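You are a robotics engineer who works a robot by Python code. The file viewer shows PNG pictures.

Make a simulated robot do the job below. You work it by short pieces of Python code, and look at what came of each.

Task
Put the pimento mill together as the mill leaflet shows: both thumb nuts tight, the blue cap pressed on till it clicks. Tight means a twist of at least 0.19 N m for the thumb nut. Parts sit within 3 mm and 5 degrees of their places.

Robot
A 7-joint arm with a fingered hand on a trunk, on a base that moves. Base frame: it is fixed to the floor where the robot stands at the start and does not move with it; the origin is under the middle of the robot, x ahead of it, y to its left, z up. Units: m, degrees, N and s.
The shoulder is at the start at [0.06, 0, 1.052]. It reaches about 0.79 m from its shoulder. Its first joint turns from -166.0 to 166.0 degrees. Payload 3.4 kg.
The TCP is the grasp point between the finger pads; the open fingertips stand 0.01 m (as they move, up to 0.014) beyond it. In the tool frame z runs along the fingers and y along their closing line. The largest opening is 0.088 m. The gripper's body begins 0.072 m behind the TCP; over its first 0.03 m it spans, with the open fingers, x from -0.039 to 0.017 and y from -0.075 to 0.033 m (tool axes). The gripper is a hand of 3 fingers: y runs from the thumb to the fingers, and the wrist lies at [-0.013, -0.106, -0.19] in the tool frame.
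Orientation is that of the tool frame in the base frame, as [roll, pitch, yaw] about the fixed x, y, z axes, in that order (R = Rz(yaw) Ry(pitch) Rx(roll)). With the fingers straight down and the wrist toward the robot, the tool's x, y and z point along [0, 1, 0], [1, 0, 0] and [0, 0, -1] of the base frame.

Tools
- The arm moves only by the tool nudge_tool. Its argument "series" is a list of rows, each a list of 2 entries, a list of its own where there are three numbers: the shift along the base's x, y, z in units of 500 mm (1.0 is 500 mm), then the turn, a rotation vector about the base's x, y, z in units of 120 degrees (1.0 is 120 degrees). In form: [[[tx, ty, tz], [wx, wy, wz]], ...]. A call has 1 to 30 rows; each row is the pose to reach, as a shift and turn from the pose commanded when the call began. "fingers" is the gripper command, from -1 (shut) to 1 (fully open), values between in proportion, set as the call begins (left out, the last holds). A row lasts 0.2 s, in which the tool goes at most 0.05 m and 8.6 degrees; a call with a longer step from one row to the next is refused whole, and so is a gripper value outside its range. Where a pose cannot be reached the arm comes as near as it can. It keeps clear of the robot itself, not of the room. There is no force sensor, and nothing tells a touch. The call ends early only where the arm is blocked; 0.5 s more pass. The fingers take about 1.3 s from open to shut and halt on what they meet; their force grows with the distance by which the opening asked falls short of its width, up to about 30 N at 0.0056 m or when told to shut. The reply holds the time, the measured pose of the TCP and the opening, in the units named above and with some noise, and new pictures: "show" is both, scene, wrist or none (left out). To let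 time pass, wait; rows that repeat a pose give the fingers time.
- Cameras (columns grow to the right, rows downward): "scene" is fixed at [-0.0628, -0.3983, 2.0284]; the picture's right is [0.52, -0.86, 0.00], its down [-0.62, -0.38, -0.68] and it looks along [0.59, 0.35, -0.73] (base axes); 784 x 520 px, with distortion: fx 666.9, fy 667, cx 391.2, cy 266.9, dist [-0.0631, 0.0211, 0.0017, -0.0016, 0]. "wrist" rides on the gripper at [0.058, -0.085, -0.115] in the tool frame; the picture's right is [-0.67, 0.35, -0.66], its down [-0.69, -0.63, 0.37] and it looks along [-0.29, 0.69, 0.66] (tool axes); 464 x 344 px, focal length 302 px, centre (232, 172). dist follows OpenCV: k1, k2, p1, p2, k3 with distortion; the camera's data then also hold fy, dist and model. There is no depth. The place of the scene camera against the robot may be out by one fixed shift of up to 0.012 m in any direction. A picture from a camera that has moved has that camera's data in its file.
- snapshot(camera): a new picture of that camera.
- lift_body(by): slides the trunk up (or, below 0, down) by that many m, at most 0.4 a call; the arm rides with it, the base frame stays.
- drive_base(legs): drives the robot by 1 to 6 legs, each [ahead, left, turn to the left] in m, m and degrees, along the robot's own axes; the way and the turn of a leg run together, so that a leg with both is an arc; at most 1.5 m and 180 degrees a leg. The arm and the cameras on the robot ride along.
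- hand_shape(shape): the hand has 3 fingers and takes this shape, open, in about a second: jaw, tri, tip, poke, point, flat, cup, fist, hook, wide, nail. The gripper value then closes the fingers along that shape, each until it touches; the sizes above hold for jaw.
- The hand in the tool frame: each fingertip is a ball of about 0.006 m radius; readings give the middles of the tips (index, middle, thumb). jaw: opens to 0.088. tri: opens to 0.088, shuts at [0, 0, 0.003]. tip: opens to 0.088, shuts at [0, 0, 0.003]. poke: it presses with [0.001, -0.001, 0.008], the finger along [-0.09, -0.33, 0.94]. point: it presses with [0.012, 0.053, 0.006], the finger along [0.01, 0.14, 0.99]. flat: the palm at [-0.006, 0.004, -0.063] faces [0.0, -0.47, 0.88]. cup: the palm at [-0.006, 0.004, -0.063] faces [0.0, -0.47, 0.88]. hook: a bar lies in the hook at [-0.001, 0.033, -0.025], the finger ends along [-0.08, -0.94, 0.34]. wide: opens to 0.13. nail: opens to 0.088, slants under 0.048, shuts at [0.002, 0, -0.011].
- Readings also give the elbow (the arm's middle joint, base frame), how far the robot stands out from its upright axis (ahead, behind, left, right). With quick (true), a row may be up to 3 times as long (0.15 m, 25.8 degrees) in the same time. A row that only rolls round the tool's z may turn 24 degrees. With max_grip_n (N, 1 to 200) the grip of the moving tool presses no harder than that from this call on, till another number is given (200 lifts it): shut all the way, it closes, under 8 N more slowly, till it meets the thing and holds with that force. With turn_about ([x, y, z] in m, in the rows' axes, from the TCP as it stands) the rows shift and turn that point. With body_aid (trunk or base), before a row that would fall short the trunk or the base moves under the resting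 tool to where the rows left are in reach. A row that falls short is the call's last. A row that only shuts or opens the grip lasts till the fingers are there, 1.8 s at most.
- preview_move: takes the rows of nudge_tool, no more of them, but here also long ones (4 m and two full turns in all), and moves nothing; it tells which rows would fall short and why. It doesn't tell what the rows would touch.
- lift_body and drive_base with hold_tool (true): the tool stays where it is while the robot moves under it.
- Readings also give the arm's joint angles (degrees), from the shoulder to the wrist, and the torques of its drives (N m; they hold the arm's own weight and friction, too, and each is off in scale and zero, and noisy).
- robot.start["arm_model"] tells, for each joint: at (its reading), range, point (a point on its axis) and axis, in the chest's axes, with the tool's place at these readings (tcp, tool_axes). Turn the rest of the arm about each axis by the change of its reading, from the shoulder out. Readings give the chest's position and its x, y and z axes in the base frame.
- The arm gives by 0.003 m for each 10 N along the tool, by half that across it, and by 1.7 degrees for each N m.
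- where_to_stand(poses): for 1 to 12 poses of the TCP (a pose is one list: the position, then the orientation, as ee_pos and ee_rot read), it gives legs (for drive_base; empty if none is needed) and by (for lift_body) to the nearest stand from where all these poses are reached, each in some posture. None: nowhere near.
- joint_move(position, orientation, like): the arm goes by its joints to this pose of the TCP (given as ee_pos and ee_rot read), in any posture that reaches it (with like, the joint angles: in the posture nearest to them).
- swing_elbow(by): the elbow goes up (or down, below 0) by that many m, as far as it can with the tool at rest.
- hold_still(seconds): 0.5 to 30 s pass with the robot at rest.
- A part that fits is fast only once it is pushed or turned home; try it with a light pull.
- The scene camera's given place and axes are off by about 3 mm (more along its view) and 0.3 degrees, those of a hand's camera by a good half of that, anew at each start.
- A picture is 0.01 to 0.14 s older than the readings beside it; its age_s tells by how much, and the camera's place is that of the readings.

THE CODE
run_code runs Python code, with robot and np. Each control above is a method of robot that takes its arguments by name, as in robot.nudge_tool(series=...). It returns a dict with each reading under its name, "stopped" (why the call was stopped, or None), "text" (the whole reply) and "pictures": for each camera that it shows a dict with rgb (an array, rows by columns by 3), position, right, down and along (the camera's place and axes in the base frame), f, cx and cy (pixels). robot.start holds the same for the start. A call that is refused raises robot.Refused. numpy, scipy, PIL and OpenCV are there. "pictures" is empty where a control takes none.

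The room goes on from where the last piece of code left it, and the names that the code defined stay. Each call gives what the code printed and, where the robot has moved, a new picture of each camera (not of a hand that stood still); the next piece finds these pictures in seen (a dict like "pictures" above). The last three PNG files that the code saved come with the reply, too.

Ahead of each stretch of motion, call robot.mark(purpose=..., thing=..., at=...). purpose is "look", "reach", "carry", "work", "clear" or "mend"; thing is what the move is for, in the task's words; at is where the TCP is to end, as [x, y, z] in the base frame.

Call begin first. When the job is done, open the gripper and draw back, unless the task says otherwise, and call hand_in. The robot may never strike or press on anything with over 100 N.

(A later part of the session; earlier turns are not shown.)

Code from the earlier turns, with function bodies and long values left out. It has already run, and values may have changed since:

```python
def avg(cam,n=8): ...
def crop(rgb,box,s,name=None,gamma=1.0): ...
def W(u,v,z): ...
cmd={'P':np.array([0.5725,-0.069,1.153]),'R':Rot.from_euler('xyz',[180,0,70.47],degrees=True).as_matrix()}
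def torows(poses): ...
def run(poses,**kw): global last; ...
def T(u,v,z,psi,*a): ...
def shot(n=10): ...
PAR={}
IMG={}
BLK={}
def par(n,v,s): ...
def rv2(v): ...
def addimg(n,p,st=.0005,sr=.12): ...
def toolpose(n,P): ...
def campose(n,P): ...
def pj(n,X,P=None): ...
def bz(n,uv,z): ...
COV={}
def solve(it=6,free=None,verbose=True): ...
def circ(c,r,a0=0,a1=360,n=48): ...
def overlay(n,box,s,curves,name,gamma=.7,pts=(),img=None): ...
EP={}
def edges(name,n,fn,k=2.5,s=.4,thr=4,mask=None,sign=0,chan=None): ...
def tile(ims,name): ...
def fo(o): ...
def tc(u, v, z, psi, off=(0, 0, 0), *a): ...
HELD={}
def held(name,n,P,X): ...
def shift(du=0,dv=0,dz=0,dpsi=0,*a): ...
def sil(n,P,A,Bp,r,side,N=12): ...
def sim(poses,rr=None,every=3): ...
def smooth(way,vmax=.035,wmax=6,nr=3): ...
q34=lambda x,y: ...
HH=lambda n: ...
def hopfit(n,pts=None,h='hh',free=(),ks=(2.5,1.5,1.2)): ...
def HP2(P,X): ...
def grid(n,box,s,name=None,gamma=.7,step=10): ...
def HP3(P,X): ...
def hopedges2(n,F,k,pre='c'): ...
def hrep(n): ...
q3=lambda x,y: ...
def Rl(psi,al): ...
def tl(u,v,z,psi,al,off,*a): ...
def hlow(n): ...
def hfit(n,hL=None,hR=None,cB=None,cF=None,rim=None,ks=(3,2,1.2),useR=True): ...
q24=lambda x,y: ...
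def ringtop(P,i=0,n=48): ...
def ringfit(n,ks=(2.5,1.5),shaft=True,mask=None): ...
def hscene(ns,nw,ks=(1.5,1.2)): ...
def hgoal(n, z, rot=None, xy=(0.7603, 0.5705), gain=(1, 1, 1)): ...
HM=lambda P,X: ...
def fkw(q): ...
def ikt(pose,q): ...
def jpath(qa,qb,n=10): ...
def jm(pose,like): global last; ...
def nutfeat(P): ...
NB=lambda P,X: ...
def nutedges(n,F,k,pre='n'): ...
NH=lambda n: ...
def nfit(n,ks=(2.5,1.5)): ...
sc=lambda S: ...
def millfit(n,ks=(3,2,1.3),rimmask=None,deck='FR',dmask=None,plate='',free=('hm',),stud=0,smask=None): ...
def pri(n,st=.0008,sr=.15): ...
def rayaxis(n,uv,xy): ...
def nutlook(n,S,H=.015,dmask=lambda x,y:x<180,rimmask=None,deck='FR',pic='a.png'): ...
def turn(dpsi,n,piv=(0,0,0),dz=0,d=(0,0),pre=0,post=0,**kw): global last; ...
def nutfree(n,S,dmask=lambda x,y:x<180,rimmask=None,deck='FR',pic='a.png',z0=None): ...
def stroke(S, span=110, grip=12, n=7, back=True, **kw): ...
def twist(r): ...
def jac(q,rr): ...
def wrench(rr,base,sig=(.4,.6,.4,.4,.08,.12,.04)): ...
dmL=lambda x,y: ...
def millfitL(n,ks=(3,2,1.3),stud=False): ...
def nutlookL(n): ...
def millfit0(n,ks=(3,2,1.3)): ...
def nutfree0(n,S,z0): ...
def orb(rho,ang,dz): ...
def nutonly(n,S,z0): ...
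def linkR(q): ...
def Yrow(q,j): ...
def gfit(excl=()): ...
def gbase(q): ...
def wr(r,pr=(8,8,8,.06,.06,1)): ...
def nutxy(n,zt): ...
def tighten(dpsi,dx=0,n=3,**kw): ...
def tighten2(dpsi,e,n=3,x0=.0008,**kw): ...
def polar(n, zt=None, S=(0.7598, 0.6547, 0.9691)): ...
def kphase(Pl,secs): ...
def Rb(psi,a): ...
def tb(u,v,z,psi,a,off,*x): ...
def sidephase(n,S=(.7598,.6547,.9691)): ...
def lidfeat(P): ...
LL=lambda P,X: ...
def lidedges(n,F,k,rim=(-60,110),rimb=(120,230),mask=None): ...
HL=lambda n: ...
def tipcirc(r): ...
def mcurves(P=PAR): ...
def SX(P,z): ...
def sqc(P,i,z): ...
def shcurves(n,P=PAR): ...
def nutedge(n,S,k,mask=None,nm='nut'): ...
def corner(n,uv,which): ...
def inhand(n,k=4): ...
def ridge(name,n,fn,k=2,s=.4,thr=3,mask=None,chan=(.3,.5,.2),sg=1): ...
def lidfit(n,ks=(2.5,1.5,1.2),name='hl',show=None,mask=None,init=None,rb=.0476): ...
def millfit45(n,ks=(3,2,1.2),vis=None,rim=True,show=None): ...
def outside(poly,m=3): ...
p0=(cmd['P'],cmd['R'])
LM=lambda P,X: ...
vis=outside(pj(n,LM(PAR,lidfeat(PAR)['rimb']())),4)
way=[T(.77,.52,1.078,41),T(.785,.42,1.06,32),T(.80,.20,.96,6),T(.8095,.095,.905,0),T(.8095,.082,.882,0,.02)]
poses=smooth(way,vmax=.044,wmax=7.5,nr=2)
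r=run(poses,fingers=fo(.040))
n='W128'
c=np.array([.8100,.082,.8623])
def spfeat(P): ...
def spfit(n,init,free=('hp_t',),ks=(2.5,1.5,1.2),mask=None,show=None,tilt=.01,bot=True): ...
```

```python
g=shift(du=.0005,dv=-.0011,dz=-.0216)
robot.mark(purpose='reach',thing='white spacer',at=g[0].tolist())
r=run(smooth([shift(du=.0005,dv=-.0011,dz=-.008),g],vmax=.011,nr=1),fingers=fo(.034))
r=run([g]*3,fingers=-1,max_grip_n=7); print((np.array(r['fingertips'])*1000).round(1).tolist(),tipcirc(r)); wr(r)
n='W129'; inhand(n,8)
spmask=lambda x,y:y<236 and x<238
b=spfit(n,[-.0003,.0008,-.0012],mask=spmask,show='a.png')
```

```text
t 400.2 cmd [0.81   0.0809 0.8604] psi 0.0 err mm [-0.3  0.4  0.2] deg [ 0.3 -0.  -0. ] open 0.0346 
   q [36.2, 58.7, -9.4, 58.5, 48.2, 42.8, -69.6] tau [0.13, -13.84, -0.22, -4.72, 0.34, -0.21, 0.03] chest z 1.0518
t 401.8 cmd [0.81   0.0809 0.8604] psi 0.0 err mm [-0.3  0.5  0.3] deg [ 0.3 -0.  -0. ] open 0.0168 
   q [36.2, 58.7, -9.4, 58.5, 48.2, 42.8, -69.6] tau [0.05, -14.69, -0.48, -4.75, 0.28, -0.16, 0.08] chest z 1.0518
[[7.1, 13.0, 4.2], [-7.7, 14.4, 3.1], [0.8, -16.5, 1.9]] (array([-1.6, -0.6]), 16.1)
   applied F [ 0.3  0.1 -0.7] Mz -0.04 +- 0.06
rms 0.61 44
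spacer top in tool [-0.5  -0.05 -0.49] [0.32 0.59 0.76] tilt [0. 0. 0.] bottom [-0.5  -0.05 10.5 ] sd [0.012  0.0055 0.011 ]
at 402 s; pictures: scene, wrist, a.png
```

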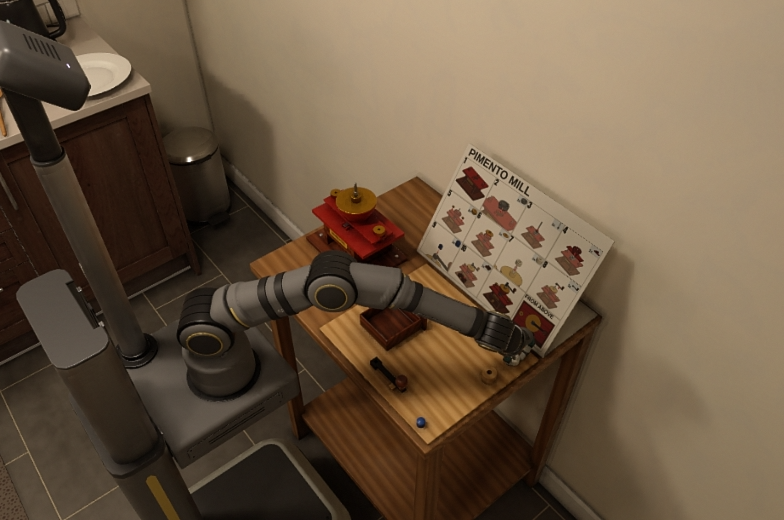

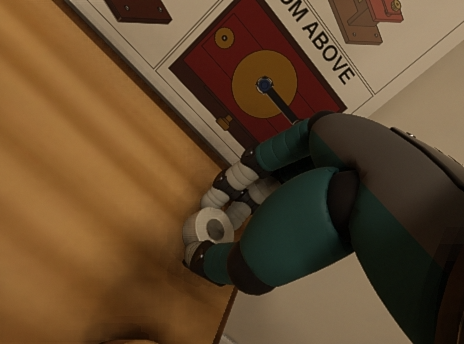

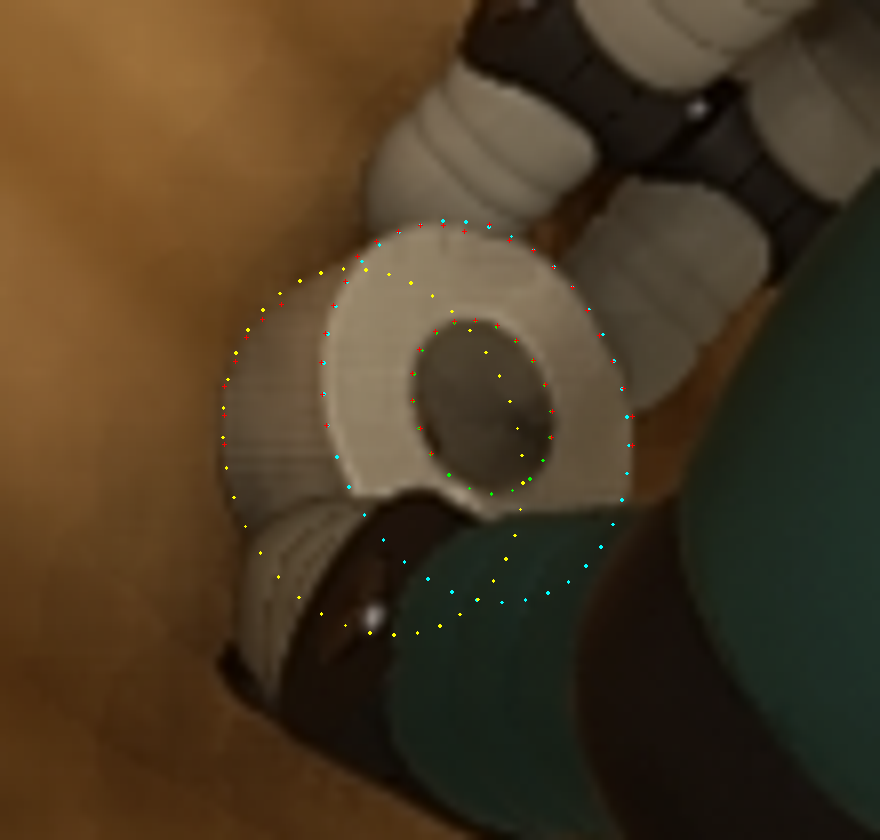

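```python
offs=(-.0006,-.0001,.0105)
endp=tc(.7607,.5693,1.0605,45,offs)
way=[T(.81,.083,.875,0,.012),T(.805,.12,.925,3),T(.795,.32,1.015,20),T(.785,.45,1.07,36),tc(.765,.545,1.063,44,offs),endp]
poses=smooth(way,vmax=.042,wmax=7,nr=2); print(len(poses)); print(robot.preview_move(series=torows(poses))['text'])
robot.mark(purpose='carry',thing='white spacer',at=W(.76,.57,1.028).tolist())
r=run(poses); print((np.array(r['fingertips'])*1000).round(1).tolist(),tipcirc(r)); wr(r)
n='W130'; inhand(n,8); b=spfit(n,PAR['hp_t'],mask=spmask,show='b.png',free=('hp_t','hp_r'),tilt=2)
def millpose(n,src,t0='W127',show='a.png',extra=None,lidmask=None):
    addimg(n,dict(IMG[src])); par('t_'+n,PAR['t_'+t0],.0012); par('r_'+n,PAR['r_'+t0],np.radians(.2))
    o=outside(pj(n,LM(PAR,lidfeat(PAR)['rimb']())),5); ex=extra or (lambda x,y:x<178 or y<190)
    for k in(3,1.5):
        edges('lrim',n,lambda P:LM(P,lidfeat(P)['rim'](-125,125,50)),k=k,mask=lambda x,y:ex(x,y) and (lidmask is None or lidmask(x,y)))
        ridge('lrimb',n,lambda P:LM(P,circ([0,0,-P['ld'][3]],.0476,135,225,20)),k=k,mask=ex)
        ridge('lhub',n,lambda P:LM(P,circ([0,0,0],.0118,140,220,10)),k=k,mask=ex)
        millfit45(n,ks=(k,),vis=lambda x,y:o(x,y) and ex(x,y),rim=False)
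    if show: overlay(n,(0,100,260,344),3.6,[LM(PAR,lidfeat(PAR)[k]()) for k in('rim','hub')]+shcurves(n),show,pts=np.vstack([v for k,v in EP.items() if k[1]==n]))
# lid and shaft places from the open-hand picture
n='W127'
for k in(2,1.3):
    edges('lrim',n,lambda P:LM(P,lidfeat(P)['rim'](-125,125,50)),k=k,mask=lambda x,y:x<168 or y<255); ridge('lrimb',n,lambda P:LM(P,circ([0,0,-P['ld'][3]],.0476,135,225,20)),k=k); ridge('lhub',n,lambda P:LM(P,circ([0,0,0],.0118,140,220,10)),k=k)
    for s in(1,-1): edges('pin%d'%s,n,lambda P,s=s:sil(n,P,SX(P,1.044),SX(P,1.050),P['pin'][0],s,6),k=k)
    solve(3,free=['lid3','t_W127','r_W127'])
print('lid3',PAR['lid3'].round(4),PAR['t_W127']*1000); par('lid3',PAR['lid3'],.0003)
millpose('W130m','W130'); t,R=toolpose('W130m',PAR); print('hole bottom',(t+R@b).round(5),SX(PAR,1.045).round(5))
```

```text
17
every row is in reach
fingertips at the last pose, as now bent (base frame): [[0.915, 0.296, 1.067], [0.922, 0.283, 1.068], [0.892, 0.278, 1.069]]
t 406.4 cmd [0.7603 0.5698 1.071 ] psi 45.0 err mm [-1.2  0.7  1.2] deg [-0.07 -0.21  0.1 ] open 0.0158 
   q [-5.7, 11.9, 4.6, 91.6, 26.6, 48.2, -48.3] tau [0.33, -8.2, 0.24, -5.16, 0.26, -0.28, 0.02] chest z 1.0517
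[[7.1, 13.0, 4.2], [-8.3, 13.2, 2.6], [0.8, -16.5, 1.9]] (array([-0.8, -0.7]), 15.8)
   applied F [ 0.3 -0.  -0.6] Mz 0.03 +- 0.06
rms 0.5 43
spacer top in tool [ 0.19 -1.33 -2.21] [0.36 0.65 0.87] tilt [ 1.4 -1.2  0. ] bottom [-0.04 -1.6   8.77] sd [0.012  0.0055 0.011 ]
rms 0.47 168
rms 0.46 168
lid3 [0.7594 0.5697 1.0166] [-2.0499  0.0434 -1.9813]
rms 0.92 130
W130m t [-0.59  0.48 -1.74] [0.18 0.15 0.26] r [ 0.05 -0.18  0.21]
rms 0.48 143
W130m t [-0.47  0.44 -1.7 ] [0.15 0.13 0.24] r [ 0.07 -0.15  0.22]
hole bottom [0.7588 0.5691 1.0605] [0.7595 0.5698 1.045 ]
at 406 s; pictures: scene, wrist, b.png, a.png
```

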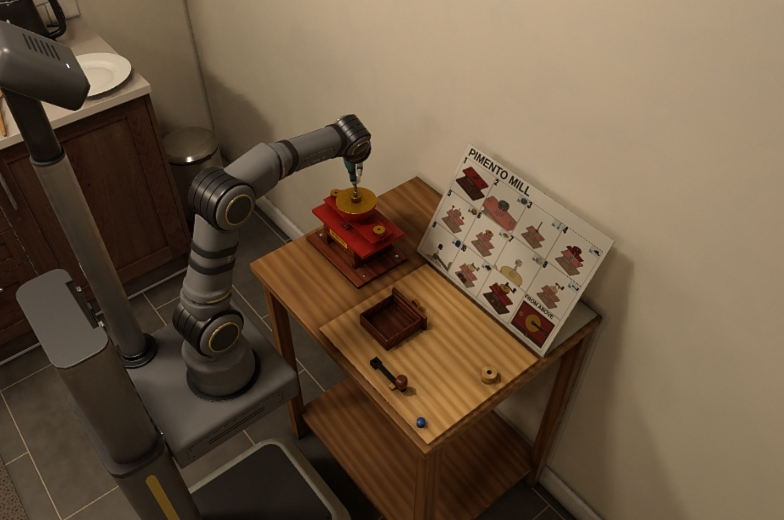

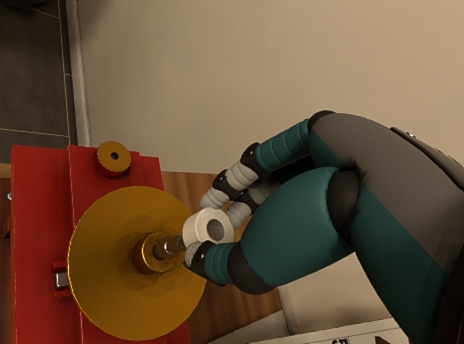

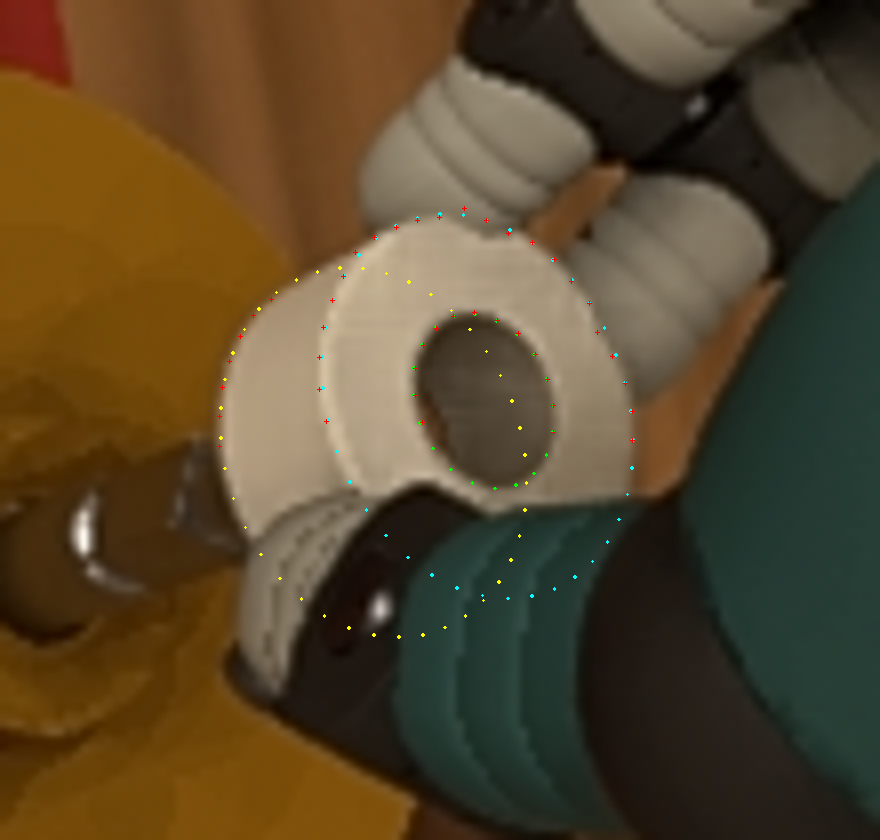

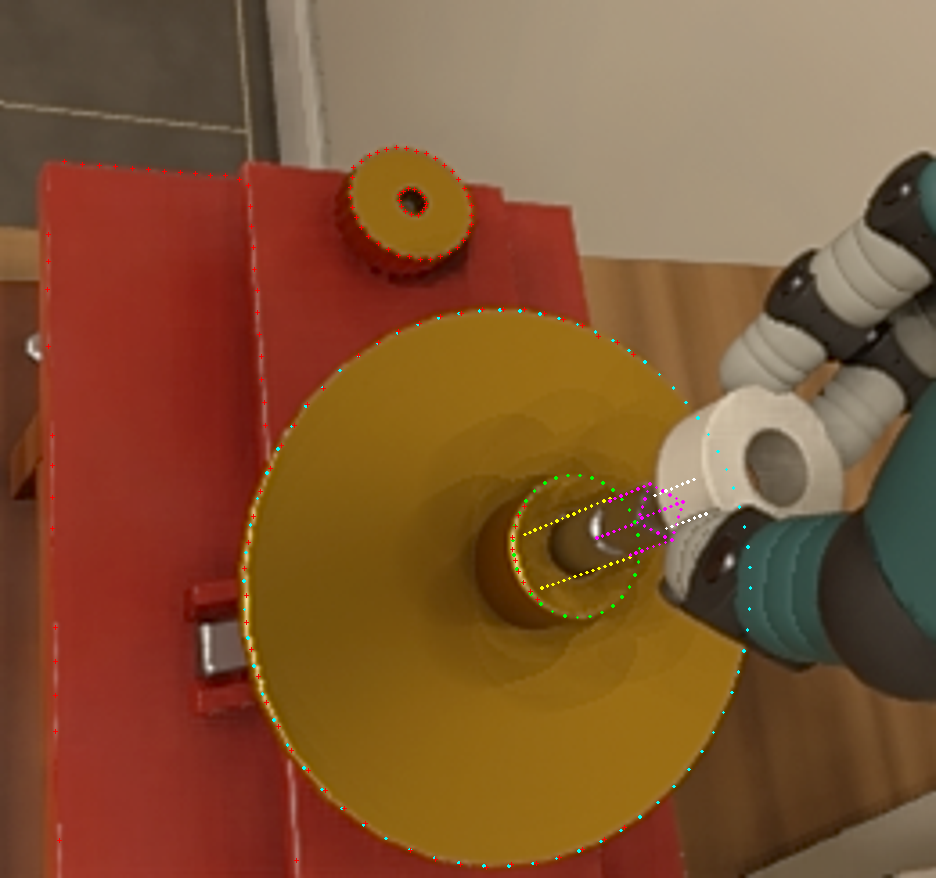

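```python
r=run([shift(du=-.0007,dv=.0005,dz=-z) for z in(.003,.008,.013,.017,.0205)]); print((np.array(r['fingertips'])*1000).round(1).tolist(),tipcirc(r)); wr(r)
n='W131'; inhand(n,8); b=spfit(n,[-.0005,-.0003,-.0009],mask=spmask,show='b.png',free=('hp_t','hp_r'),tilt=2)
millpose('W131m','W131','W130m'); t,R=toolpose('W131m',PAR); print('hole bottom',(t+R@b).round(5), 'assumed',(t+R@np.array([-.0007,-.0006,.0101])).round(5))
```

```text
t 407.8 cmd [0.7596 0.5703 1.0505] psi 45.0 err mm [-1.3  0.8  0.6] deg [-0.07 -0.21  0.1 ] open 0.0154 
   q [-5.4, 12.4, 5.0, 94.8, 28.0, 44.8, -50.4] tau [0.46, -8.99, 0.67, -4.4, 0.27, -0.18, 0.04] chest z 1.0517
[[7.1, 11.1, 3.1], [-7.0, 14.6, 2.6], [-1.2, -16.4, 3.7]] (array([-3.3, -0.8]), 15.8)
   applied F [-0.5  0.1 -0.8] Mz 0.00 +- 0.06
rms 0.51 42
spacer top in tool [ 0.2  -2.18 -2.92] [0.39 0.7  0.93] tilt [ 1.2 -0.5  0. ] bottom [ 0.11 -2.42  8.07] sd [0.012  0.0055 0.011 ]
rms 0.67 146
W131m t [-0.84  0.42 -1.51] [0.13 0.1  0.22] r [ 0.15 -0.25  0.32]
rms 0.55 143
W131m t [-0.77  0.44 -1.46] [0.13 0.1  0.22] r [ 0.11 -0.09  0.24]
hole bottom [0.7571 0.5691 1.041 ] assumed [0.759  0.5698 1.0389]
at 408 s; pictures: scene, wrist, b.png, a.png
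```

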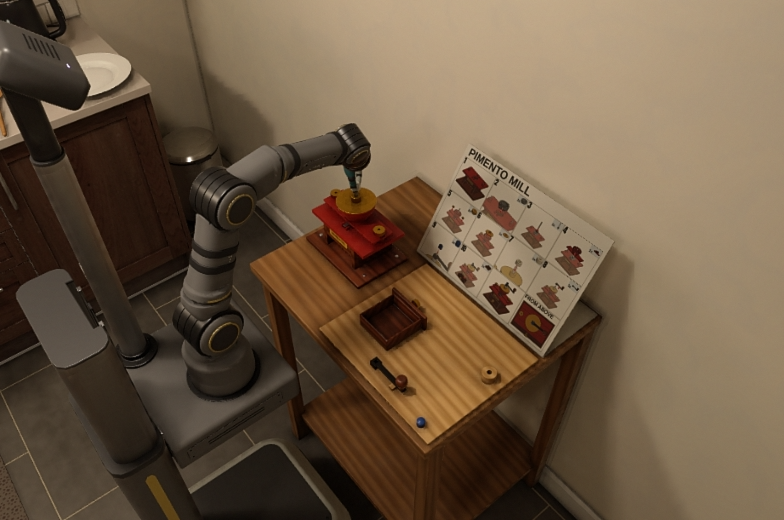

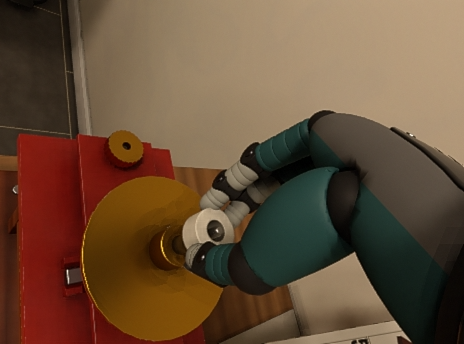

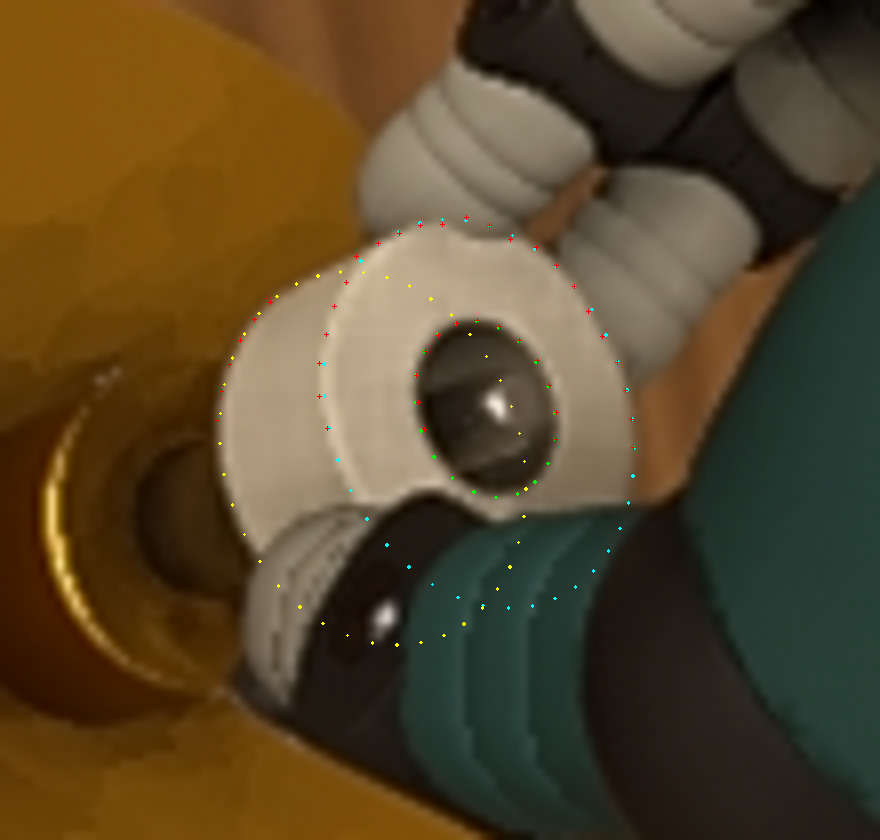

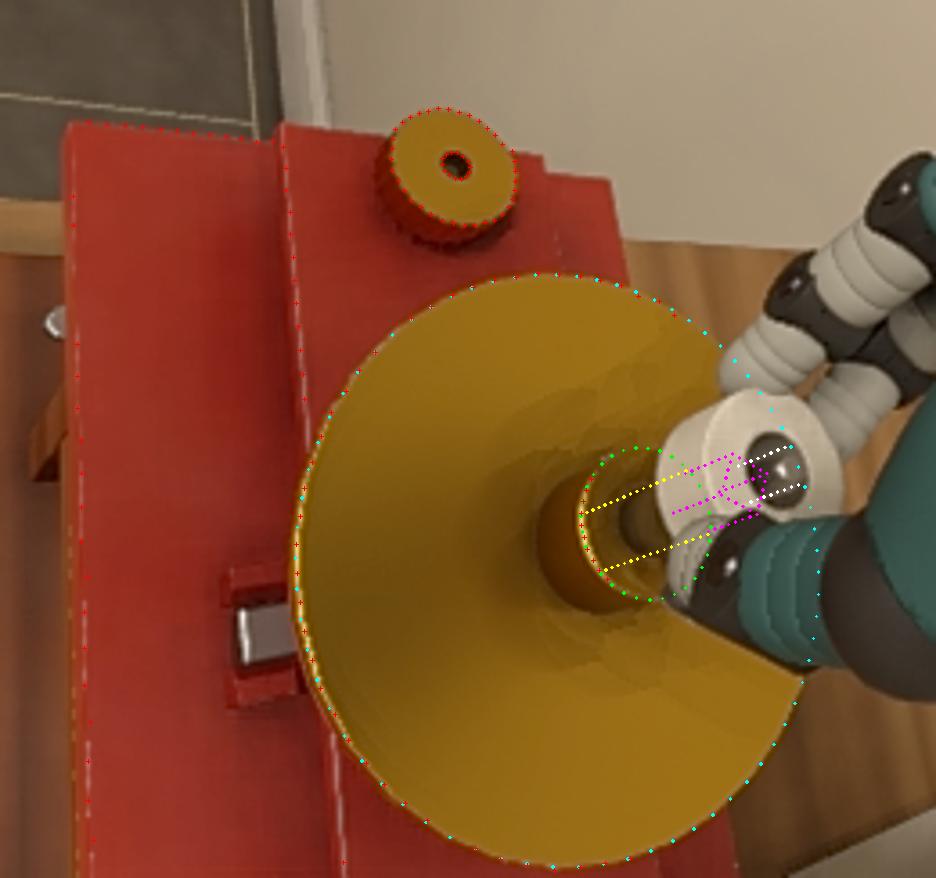

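```python
r=run([shift(du=.0004,dv=-.0001,dz=-z) for z in(.003,.007,.010,.014,.019,.0215,.022)]); print((np.array(r['fingertips'])*1000).round(1).tolist(),tipcirc(r)); wr(r)
n='W132'; inhand(n,8)
tile([grid('W132',(160,170,270,280),6,gamma=.9),grid('W131',(160,170,270,280),6,gamma=.9)],'b.png')
```

```text
t 409.7 cmd [0.76   0.5702 1.0285] psi 45.0 err mm [-1.9  0.6 -0.1] deg [-0.07 -0.21  0.1 ] open 0.0162 
   q [-4.9, 13.5, 5.5, 97.5, 29.7, 41.5, -53.1] tau [0.19, -8.92, 0.62, -4.06, 0.21, 0.09, 0.04] chest z 1.0517
[[7.1, 11.1, 3.1], [-7.0, 14.6, 2.6], [0.1, -16.3, 2.0]] (array([-3.3, -0.8]), 15.9)
   applied F [-1.6 -0.2 -0.9] Mz 0.01 +- 0.06
at 410 s; pictures: scene, wrist, b.png
```

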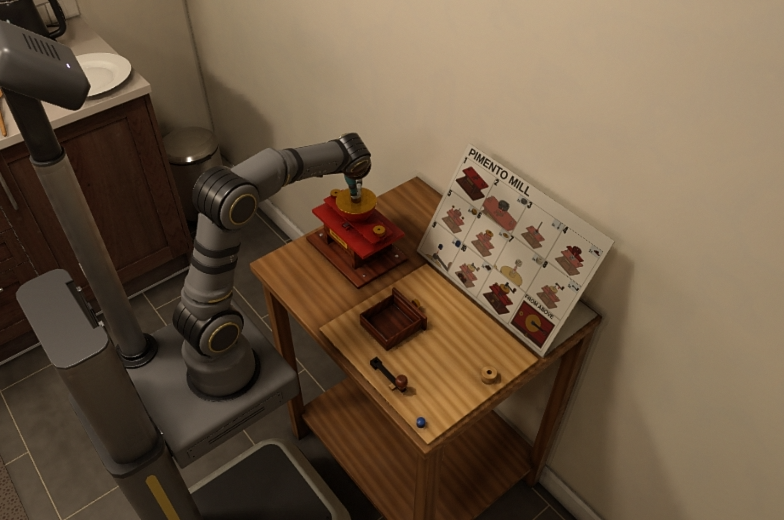

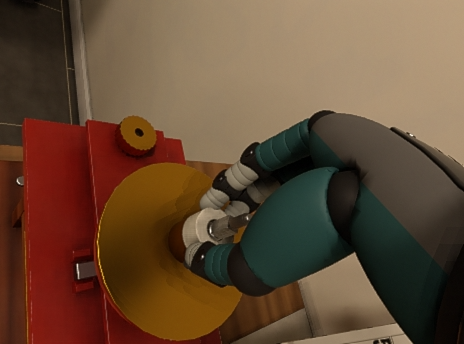

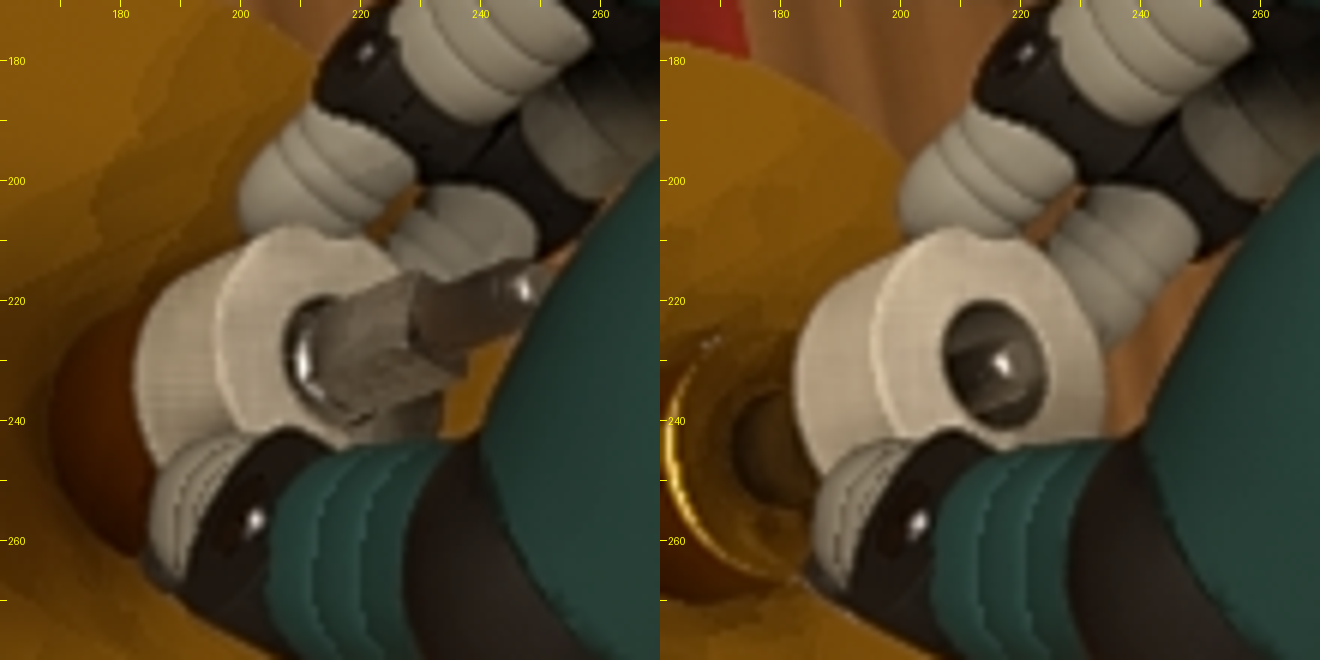

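```python
def views(X,top=12):
    out=[]
    for n in IMG:
        if n[0]!='W' or n in('Wt',) or n.endswith('m') or 't_'+n not in PAR: continue
        c,R=campose(n,PAR); Y=R@(np.array(X)-c)
        if Y[2]<=0: continue
        uv=pj(n,np.array(X))[0]
        if 0<uv[0]<464 and 0<uv[1]<344 and not(uv[0]>235 and uv[1]>120 and uv[1]<300): out.append((round(float(np.linalg.norm(Y)),3),n,uv.round().astype(int).tolist()))
    return sorted(out)[:top]
print(views([.5722,.2598,.863])); print(views([.572,.17,.88])); print('cap',views([.546,.086,.86])); print('drawer',views([.715,.32,.88],20)); print('slot',views([.70,.57,.87],20))
```

```text
[(0.214, 'W3', [0, 155]), (0.374, 'W2', [46, 217]), (0.441, 'W67', [346, 329]), (0.495, 'W10', [387, 304]), (0.496, 'W9', [385, 305]), (0.498, 'W8', [385, 304]), (0.502, 'W7', [376, 304])]
[(0.107, 'W91', [107, 254]), (0.343, 'W2', [42, 309]), (0.4, 'W1', [34, 258]), (0.567, 'W0', [52, 22])]
cap [(0.426, 'W1', [75, 324]), (0.528, 'W0', [62, 81])]
drawer [(0.222, 'W5', [214, 30]), (0.224, 'W4', [210, 33]), (0.28, 'W3', [207, 112]), (0.428, 'W2', [171, 177]), (0.476, 'W1', [22, 92])]
slot [(0.238, 'W80', [19, 149]), (0.238, 'W81', [20, 149]), (0.238, 'W82', [21, 148]), (0.239, 'W76', [18, 148]), (0.239, 'W77', [21, 149]), (0.239, 'W79', [21, 150]), (0.24, 'W72', [19, 150]), (0.24, 'W73', [19, 150]), (0.24, 'W74', [20, 150]), (0.24, 'W78', [20, 151]), (0.241, 'W68', [20, 152]), (0.241, 'W69', [18, 151]), (0.241, 'W70', [20, 150]), (0.241, 'W75', [20, 151]), (0.242, 'W71', [20, 151]), (0.243, 'W66', [24, 149]), (0.247, 'W65', [23, 150]), (0.249, 'W64', [22, 154]), (0.258, 'W116', [50, 285]), (0.26, 'W63', [18, 162])]
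at 410 s; pictures: none, as the robot has not moved
```

```python
tile([crop(IMG['W3']['rgb'],(0,0,464,344),1.7,None,.7),crop(IMG['W2']['rgb'],(0,0,464,344),1.7,None,.7)],'a.png')
tile([grid('W2',(10,190,110,340),5,gamma=.55),grid('W1',(0,170,110,344),4.3,gamma=.55),grid('W91',(0,150,170,300),4,gamma=.55)],'b.png')
S132=avg('scene',16); addimg('S132',S132)
tile([grid('S132',(360,345,435,435),9,gamma=.6),grid('W67',(315,270,385,344),9,gamma=.55)],'c.png')
```

```text
at 410 s; pictures: a.png, b.png, c.png
```

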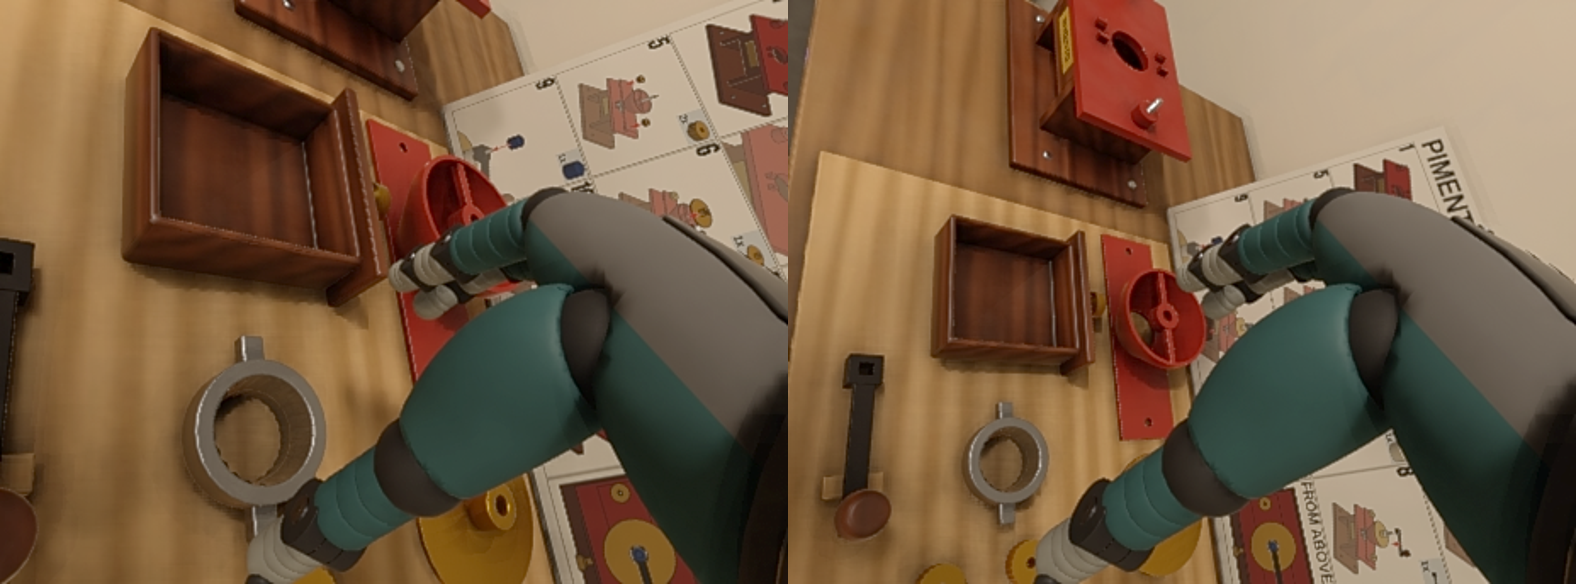

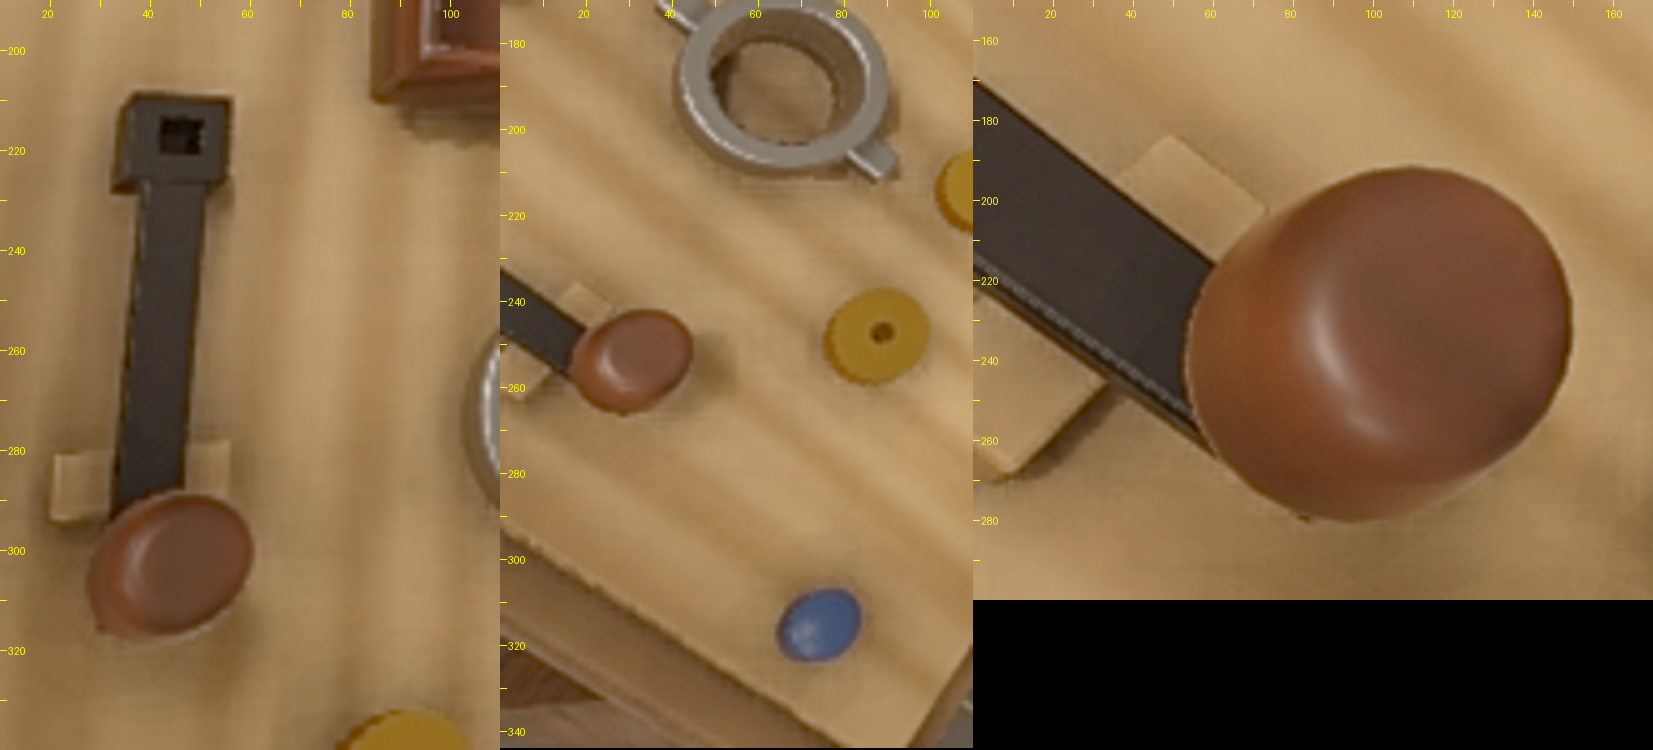

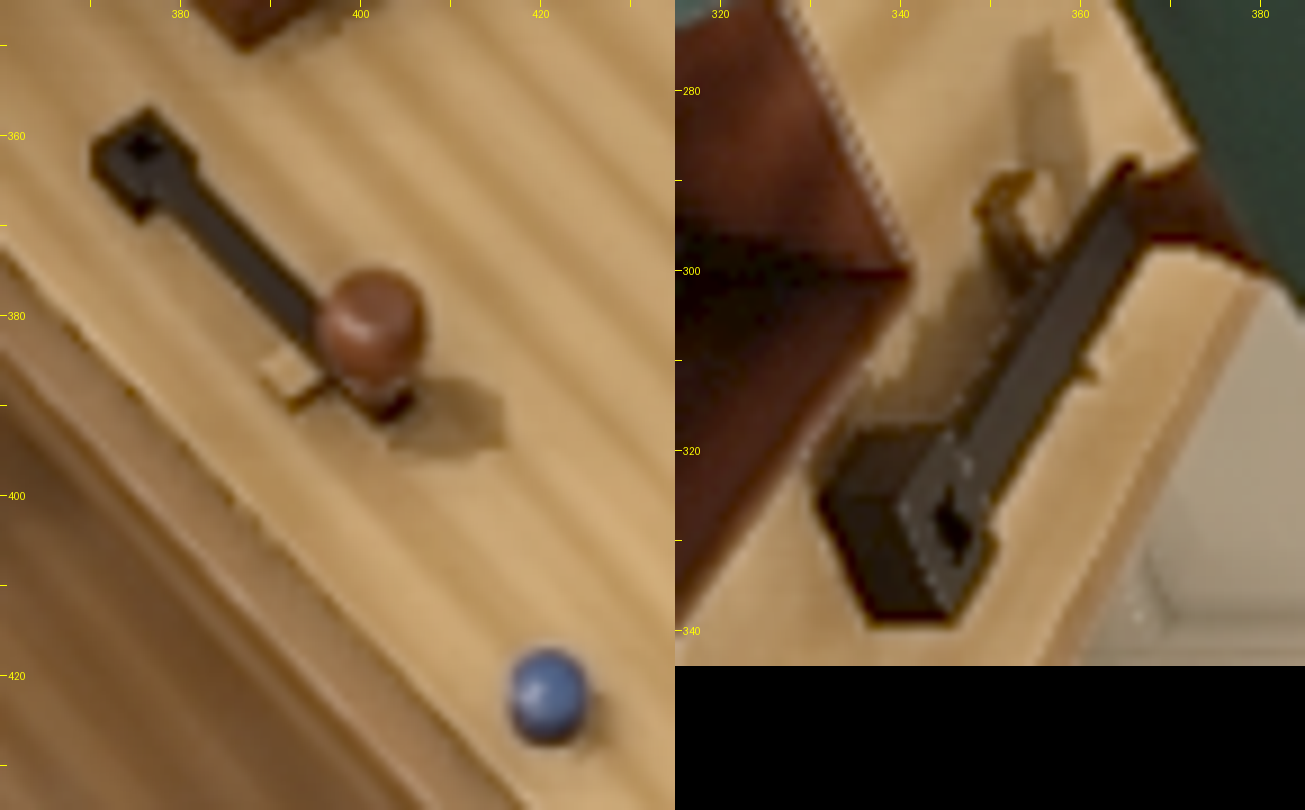

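```python
for uv,n_,z in [((46.3,217),'W2',.862),((375.7,361.4),'S132',.862),((345.7,328.5),'W67',.862)]: print(n_,bz(n_,uv,z).round(4))
for uv in [(36.5,208.6),(56.8,209.4),(55.2,226.6),(35,226),(39.2,227),(51.3,227),(34.3,285),(47,285),(42,213.3),(50.8,213.5),(50.3,221),(41.8,220.6)]: print(uv,bz('W2',uv,.862).round(4))
way=[T(.76,.57,1.068,45,.02),T(.77,.52,1.075,42),T(.765,.42,1.03,34),T(.70,.30,.955,18),T(.60,.235,.925,3),T(.572,.227,.905,0),T(.572,.227,.887,0,.02)]
poses=[(cmd['P'],cmd['R'])]*2+smooth(way,vmax=.042,wmax=7.5,nr=2); print(len(poses)); print(robot.preview_move(series=torows(poses))['text']); qq=sim(poses,every=2)
```

```text
W2 [0.5723 0.2602 0.862 ]
S132 [0.5717 0.2612 0.862 ]
W67 [0.5723 0.2595 0.862 ]
(36.5, 208.6) [0.5628 0.2687 0.862 ]
(56.8, 209.4) [0.5815 0.2691 0.862 ]
(55.2, 226.6) [0.5812 0.2503 0.862 ]
(35, 226) [0.563  0.2503 0.862 ]
(39.2, 227) [0.5668 0.2494 0.862 ]
(51.3, 227) [0.5776 0.2497 0.862 ]
(34.3, 285) [0.5673 0.1932 0.862 ]
(47, 285) [0.578  0.1923 0.862 ]
(42, 213.3) [0.5681 0.264  0.862 ]
(50.8, 213.5) [0.5762 0.2642 0.862 ]
(50.3, 221) [0.5763 0.2561 0.862 ]
(41.8, 220.6) [0.5685 0.2562 0.862 ]
19
every row is in reach
fingertips at the last pose, as now bent (base frame): [[0.628, 0.027, 0.884], [0.625, 0.013, 0.884], [0.599, 0.03, 0.885]]
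1 [ -5.  13.   5.  98.  29.  41. -53.] True elbow [0.397 0.431 1.297] wrist [0.694 0.486 1.218]
3 [ -5.  12.   5.  95.  28.  44. -50.] True elbow [0.393 0.431 1.299] wrist [0.694 0.486 1.237]
5 [ -2.  11.   3.  92.  28.  49. -51.] True elbow [0.389 0.425 1.3  ] wrist [0.698 0.453 1.261]
7 [  4.  11.  -0.  97.  33.  48. -59.] True elbow [0.386 0.413 1.302] wrist [0.691 0.387 1.239]
9 [ 11.  10.  -4. 105.  39.  44. -68.] True elbow [0.379 0.403 1.303] wrist [0.666 0.329 1.203]
11 [ 17.   8.  -7. 115.  46.  39. -78.] True elbow [0.37  0.395 1.305] wrist [0.625 0.28  1.165]
13 [ 23.   5. -11. 124.  53.  35. -88.] True elbow [0.355 0.391 1.308] wrist [0.57  0.243 1.136]
15 [ 29.   1. -16. 135.  59.  32. -97.] True elbow [0.331 0.393 1.312] wrist [0.5   0.22  1.114]
17 [  33.    3.  -19.  140.   70.   31. -112.] True elbow [0.338 0.384 1.31 ] wrist [0.466 0.214 1.082]
18 [  33.    4.  -19.  140.   72.   31. -114.] True elbow [0.341 0.382 1.309] wrist [0.466 0.214 1.077]
at 410 s; pictures: scene, wrist
```

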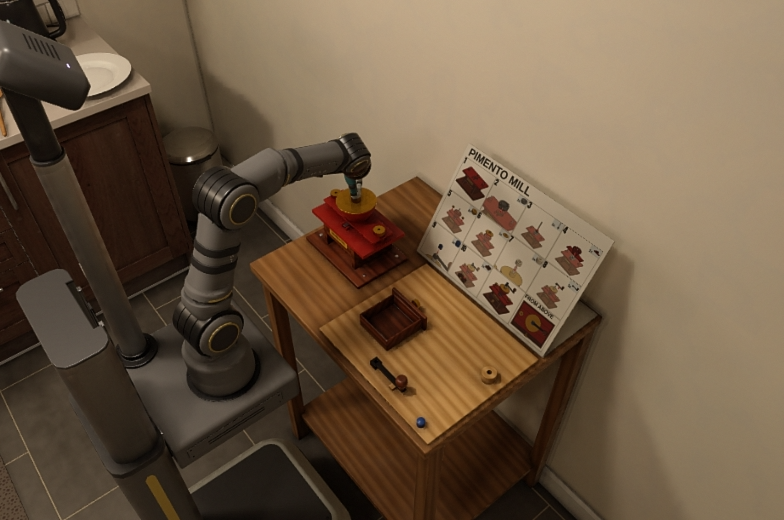

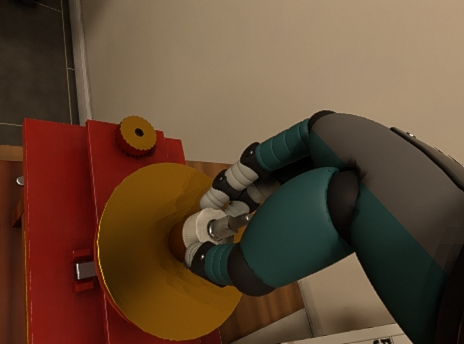

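```python
robot.mark(purpose='clear',thing='white spacer',at=W(.76,.57,1.068).tolist())
r=run([shift(dz=-.0005)]*2+[shift(dz=z) for z in(.004,.016,.030,.040)],fingers=fo(.036))
n='W133'; addimg(n,shot(10))
way=[T(.77,.52,1.073,42),T(.765,.42,1.03,34),T(.70,.30,.955,18),T(.60,.235,.925,3),T(.572,.227,.905,0),T(.572,.227,.885,0,.02)]
poses=smooth(way,vmax=.042,wmax=7.5,nr=2)
robot.mark(purpose='reach',thing='crank',at=poses[-1][0].tolist())
r=run(poses,fingers=fo(.028)); wr(r)
inhand('W134',10)
tile([grid('W133',(120,190,220,290),7,gamma=.8)],'b.png'); grid('W134',(40,100,330,344),3.6,'a.png',gamma=.55)
```

```text
t 412.4 cmd [0.76   0.5702 1.0685] psi 45.0 err mm [-0.8 -0.5 -1.2] deg [ 0.07 -0.21  0.3 ] open 0.034 
   q [-5.4, 11.7, 4.9, 92.3, 26.7, 47.6, -48.6] tau [0.64, -7.84, 0.22, -5.04, 0.33, -0.23, 0.02] chest z 1.0517
t 416.4 cmd [0.572 0.227 0.885] psi 0.0 err mm [-2.3  1.4 -1.6] deg [ 0.  -0.2 -0. ] open 0.029 
   q [33.3, 4.5, -18.4, 140.6, 73.7, 31.0, -115.7] tau [-0.23, -5.95, 0.29, -2.9, 0.31, 0.1, 0.01] chest z 1.0517
   applied F [ 1.6 -0.2 -2.5] Mz 0.00 +- 0.06
at 416 s; pictures: scene, wrist, b.png, a.png
```

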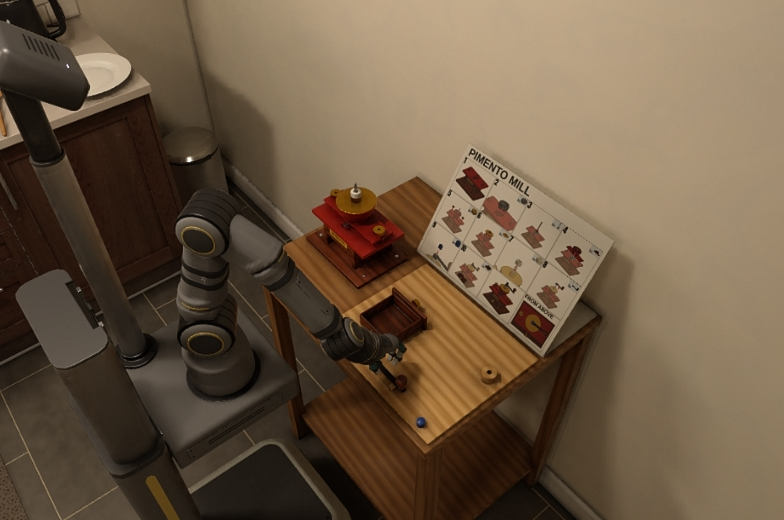

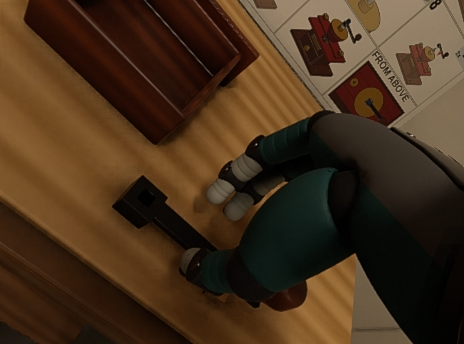

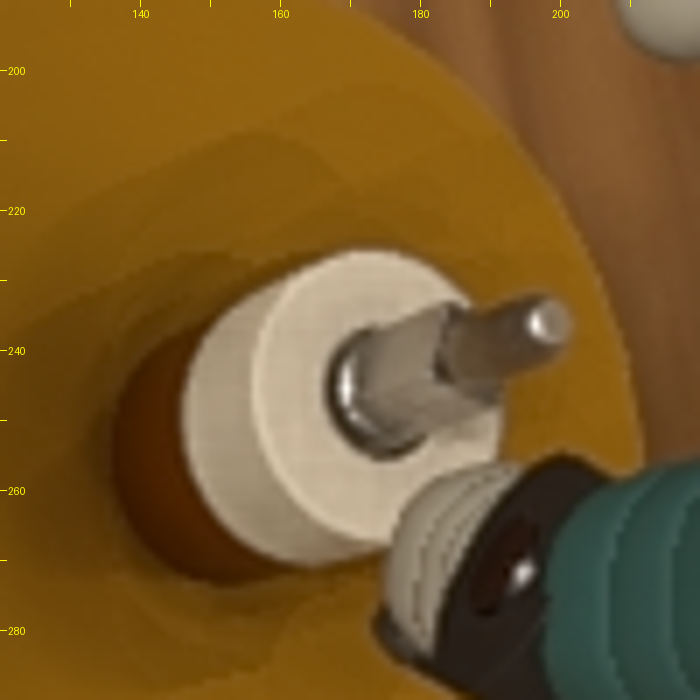

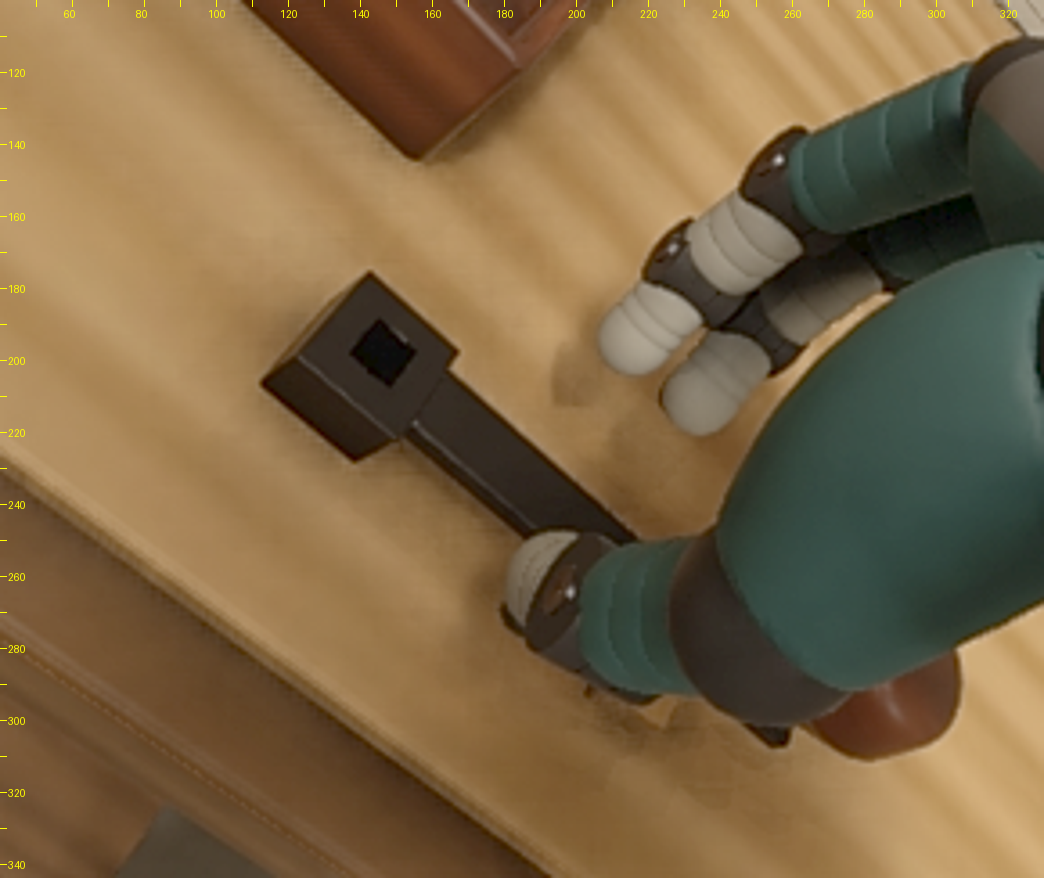

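```python
grid('W134',(105,168,205,258),11,'a.png',gamma=.45,step=5); grid('W134',(225,270,315,320),10,'b.png',gamma=.45,step=5)
```

```text
at 416 s; pictures: a.png, b.png
```

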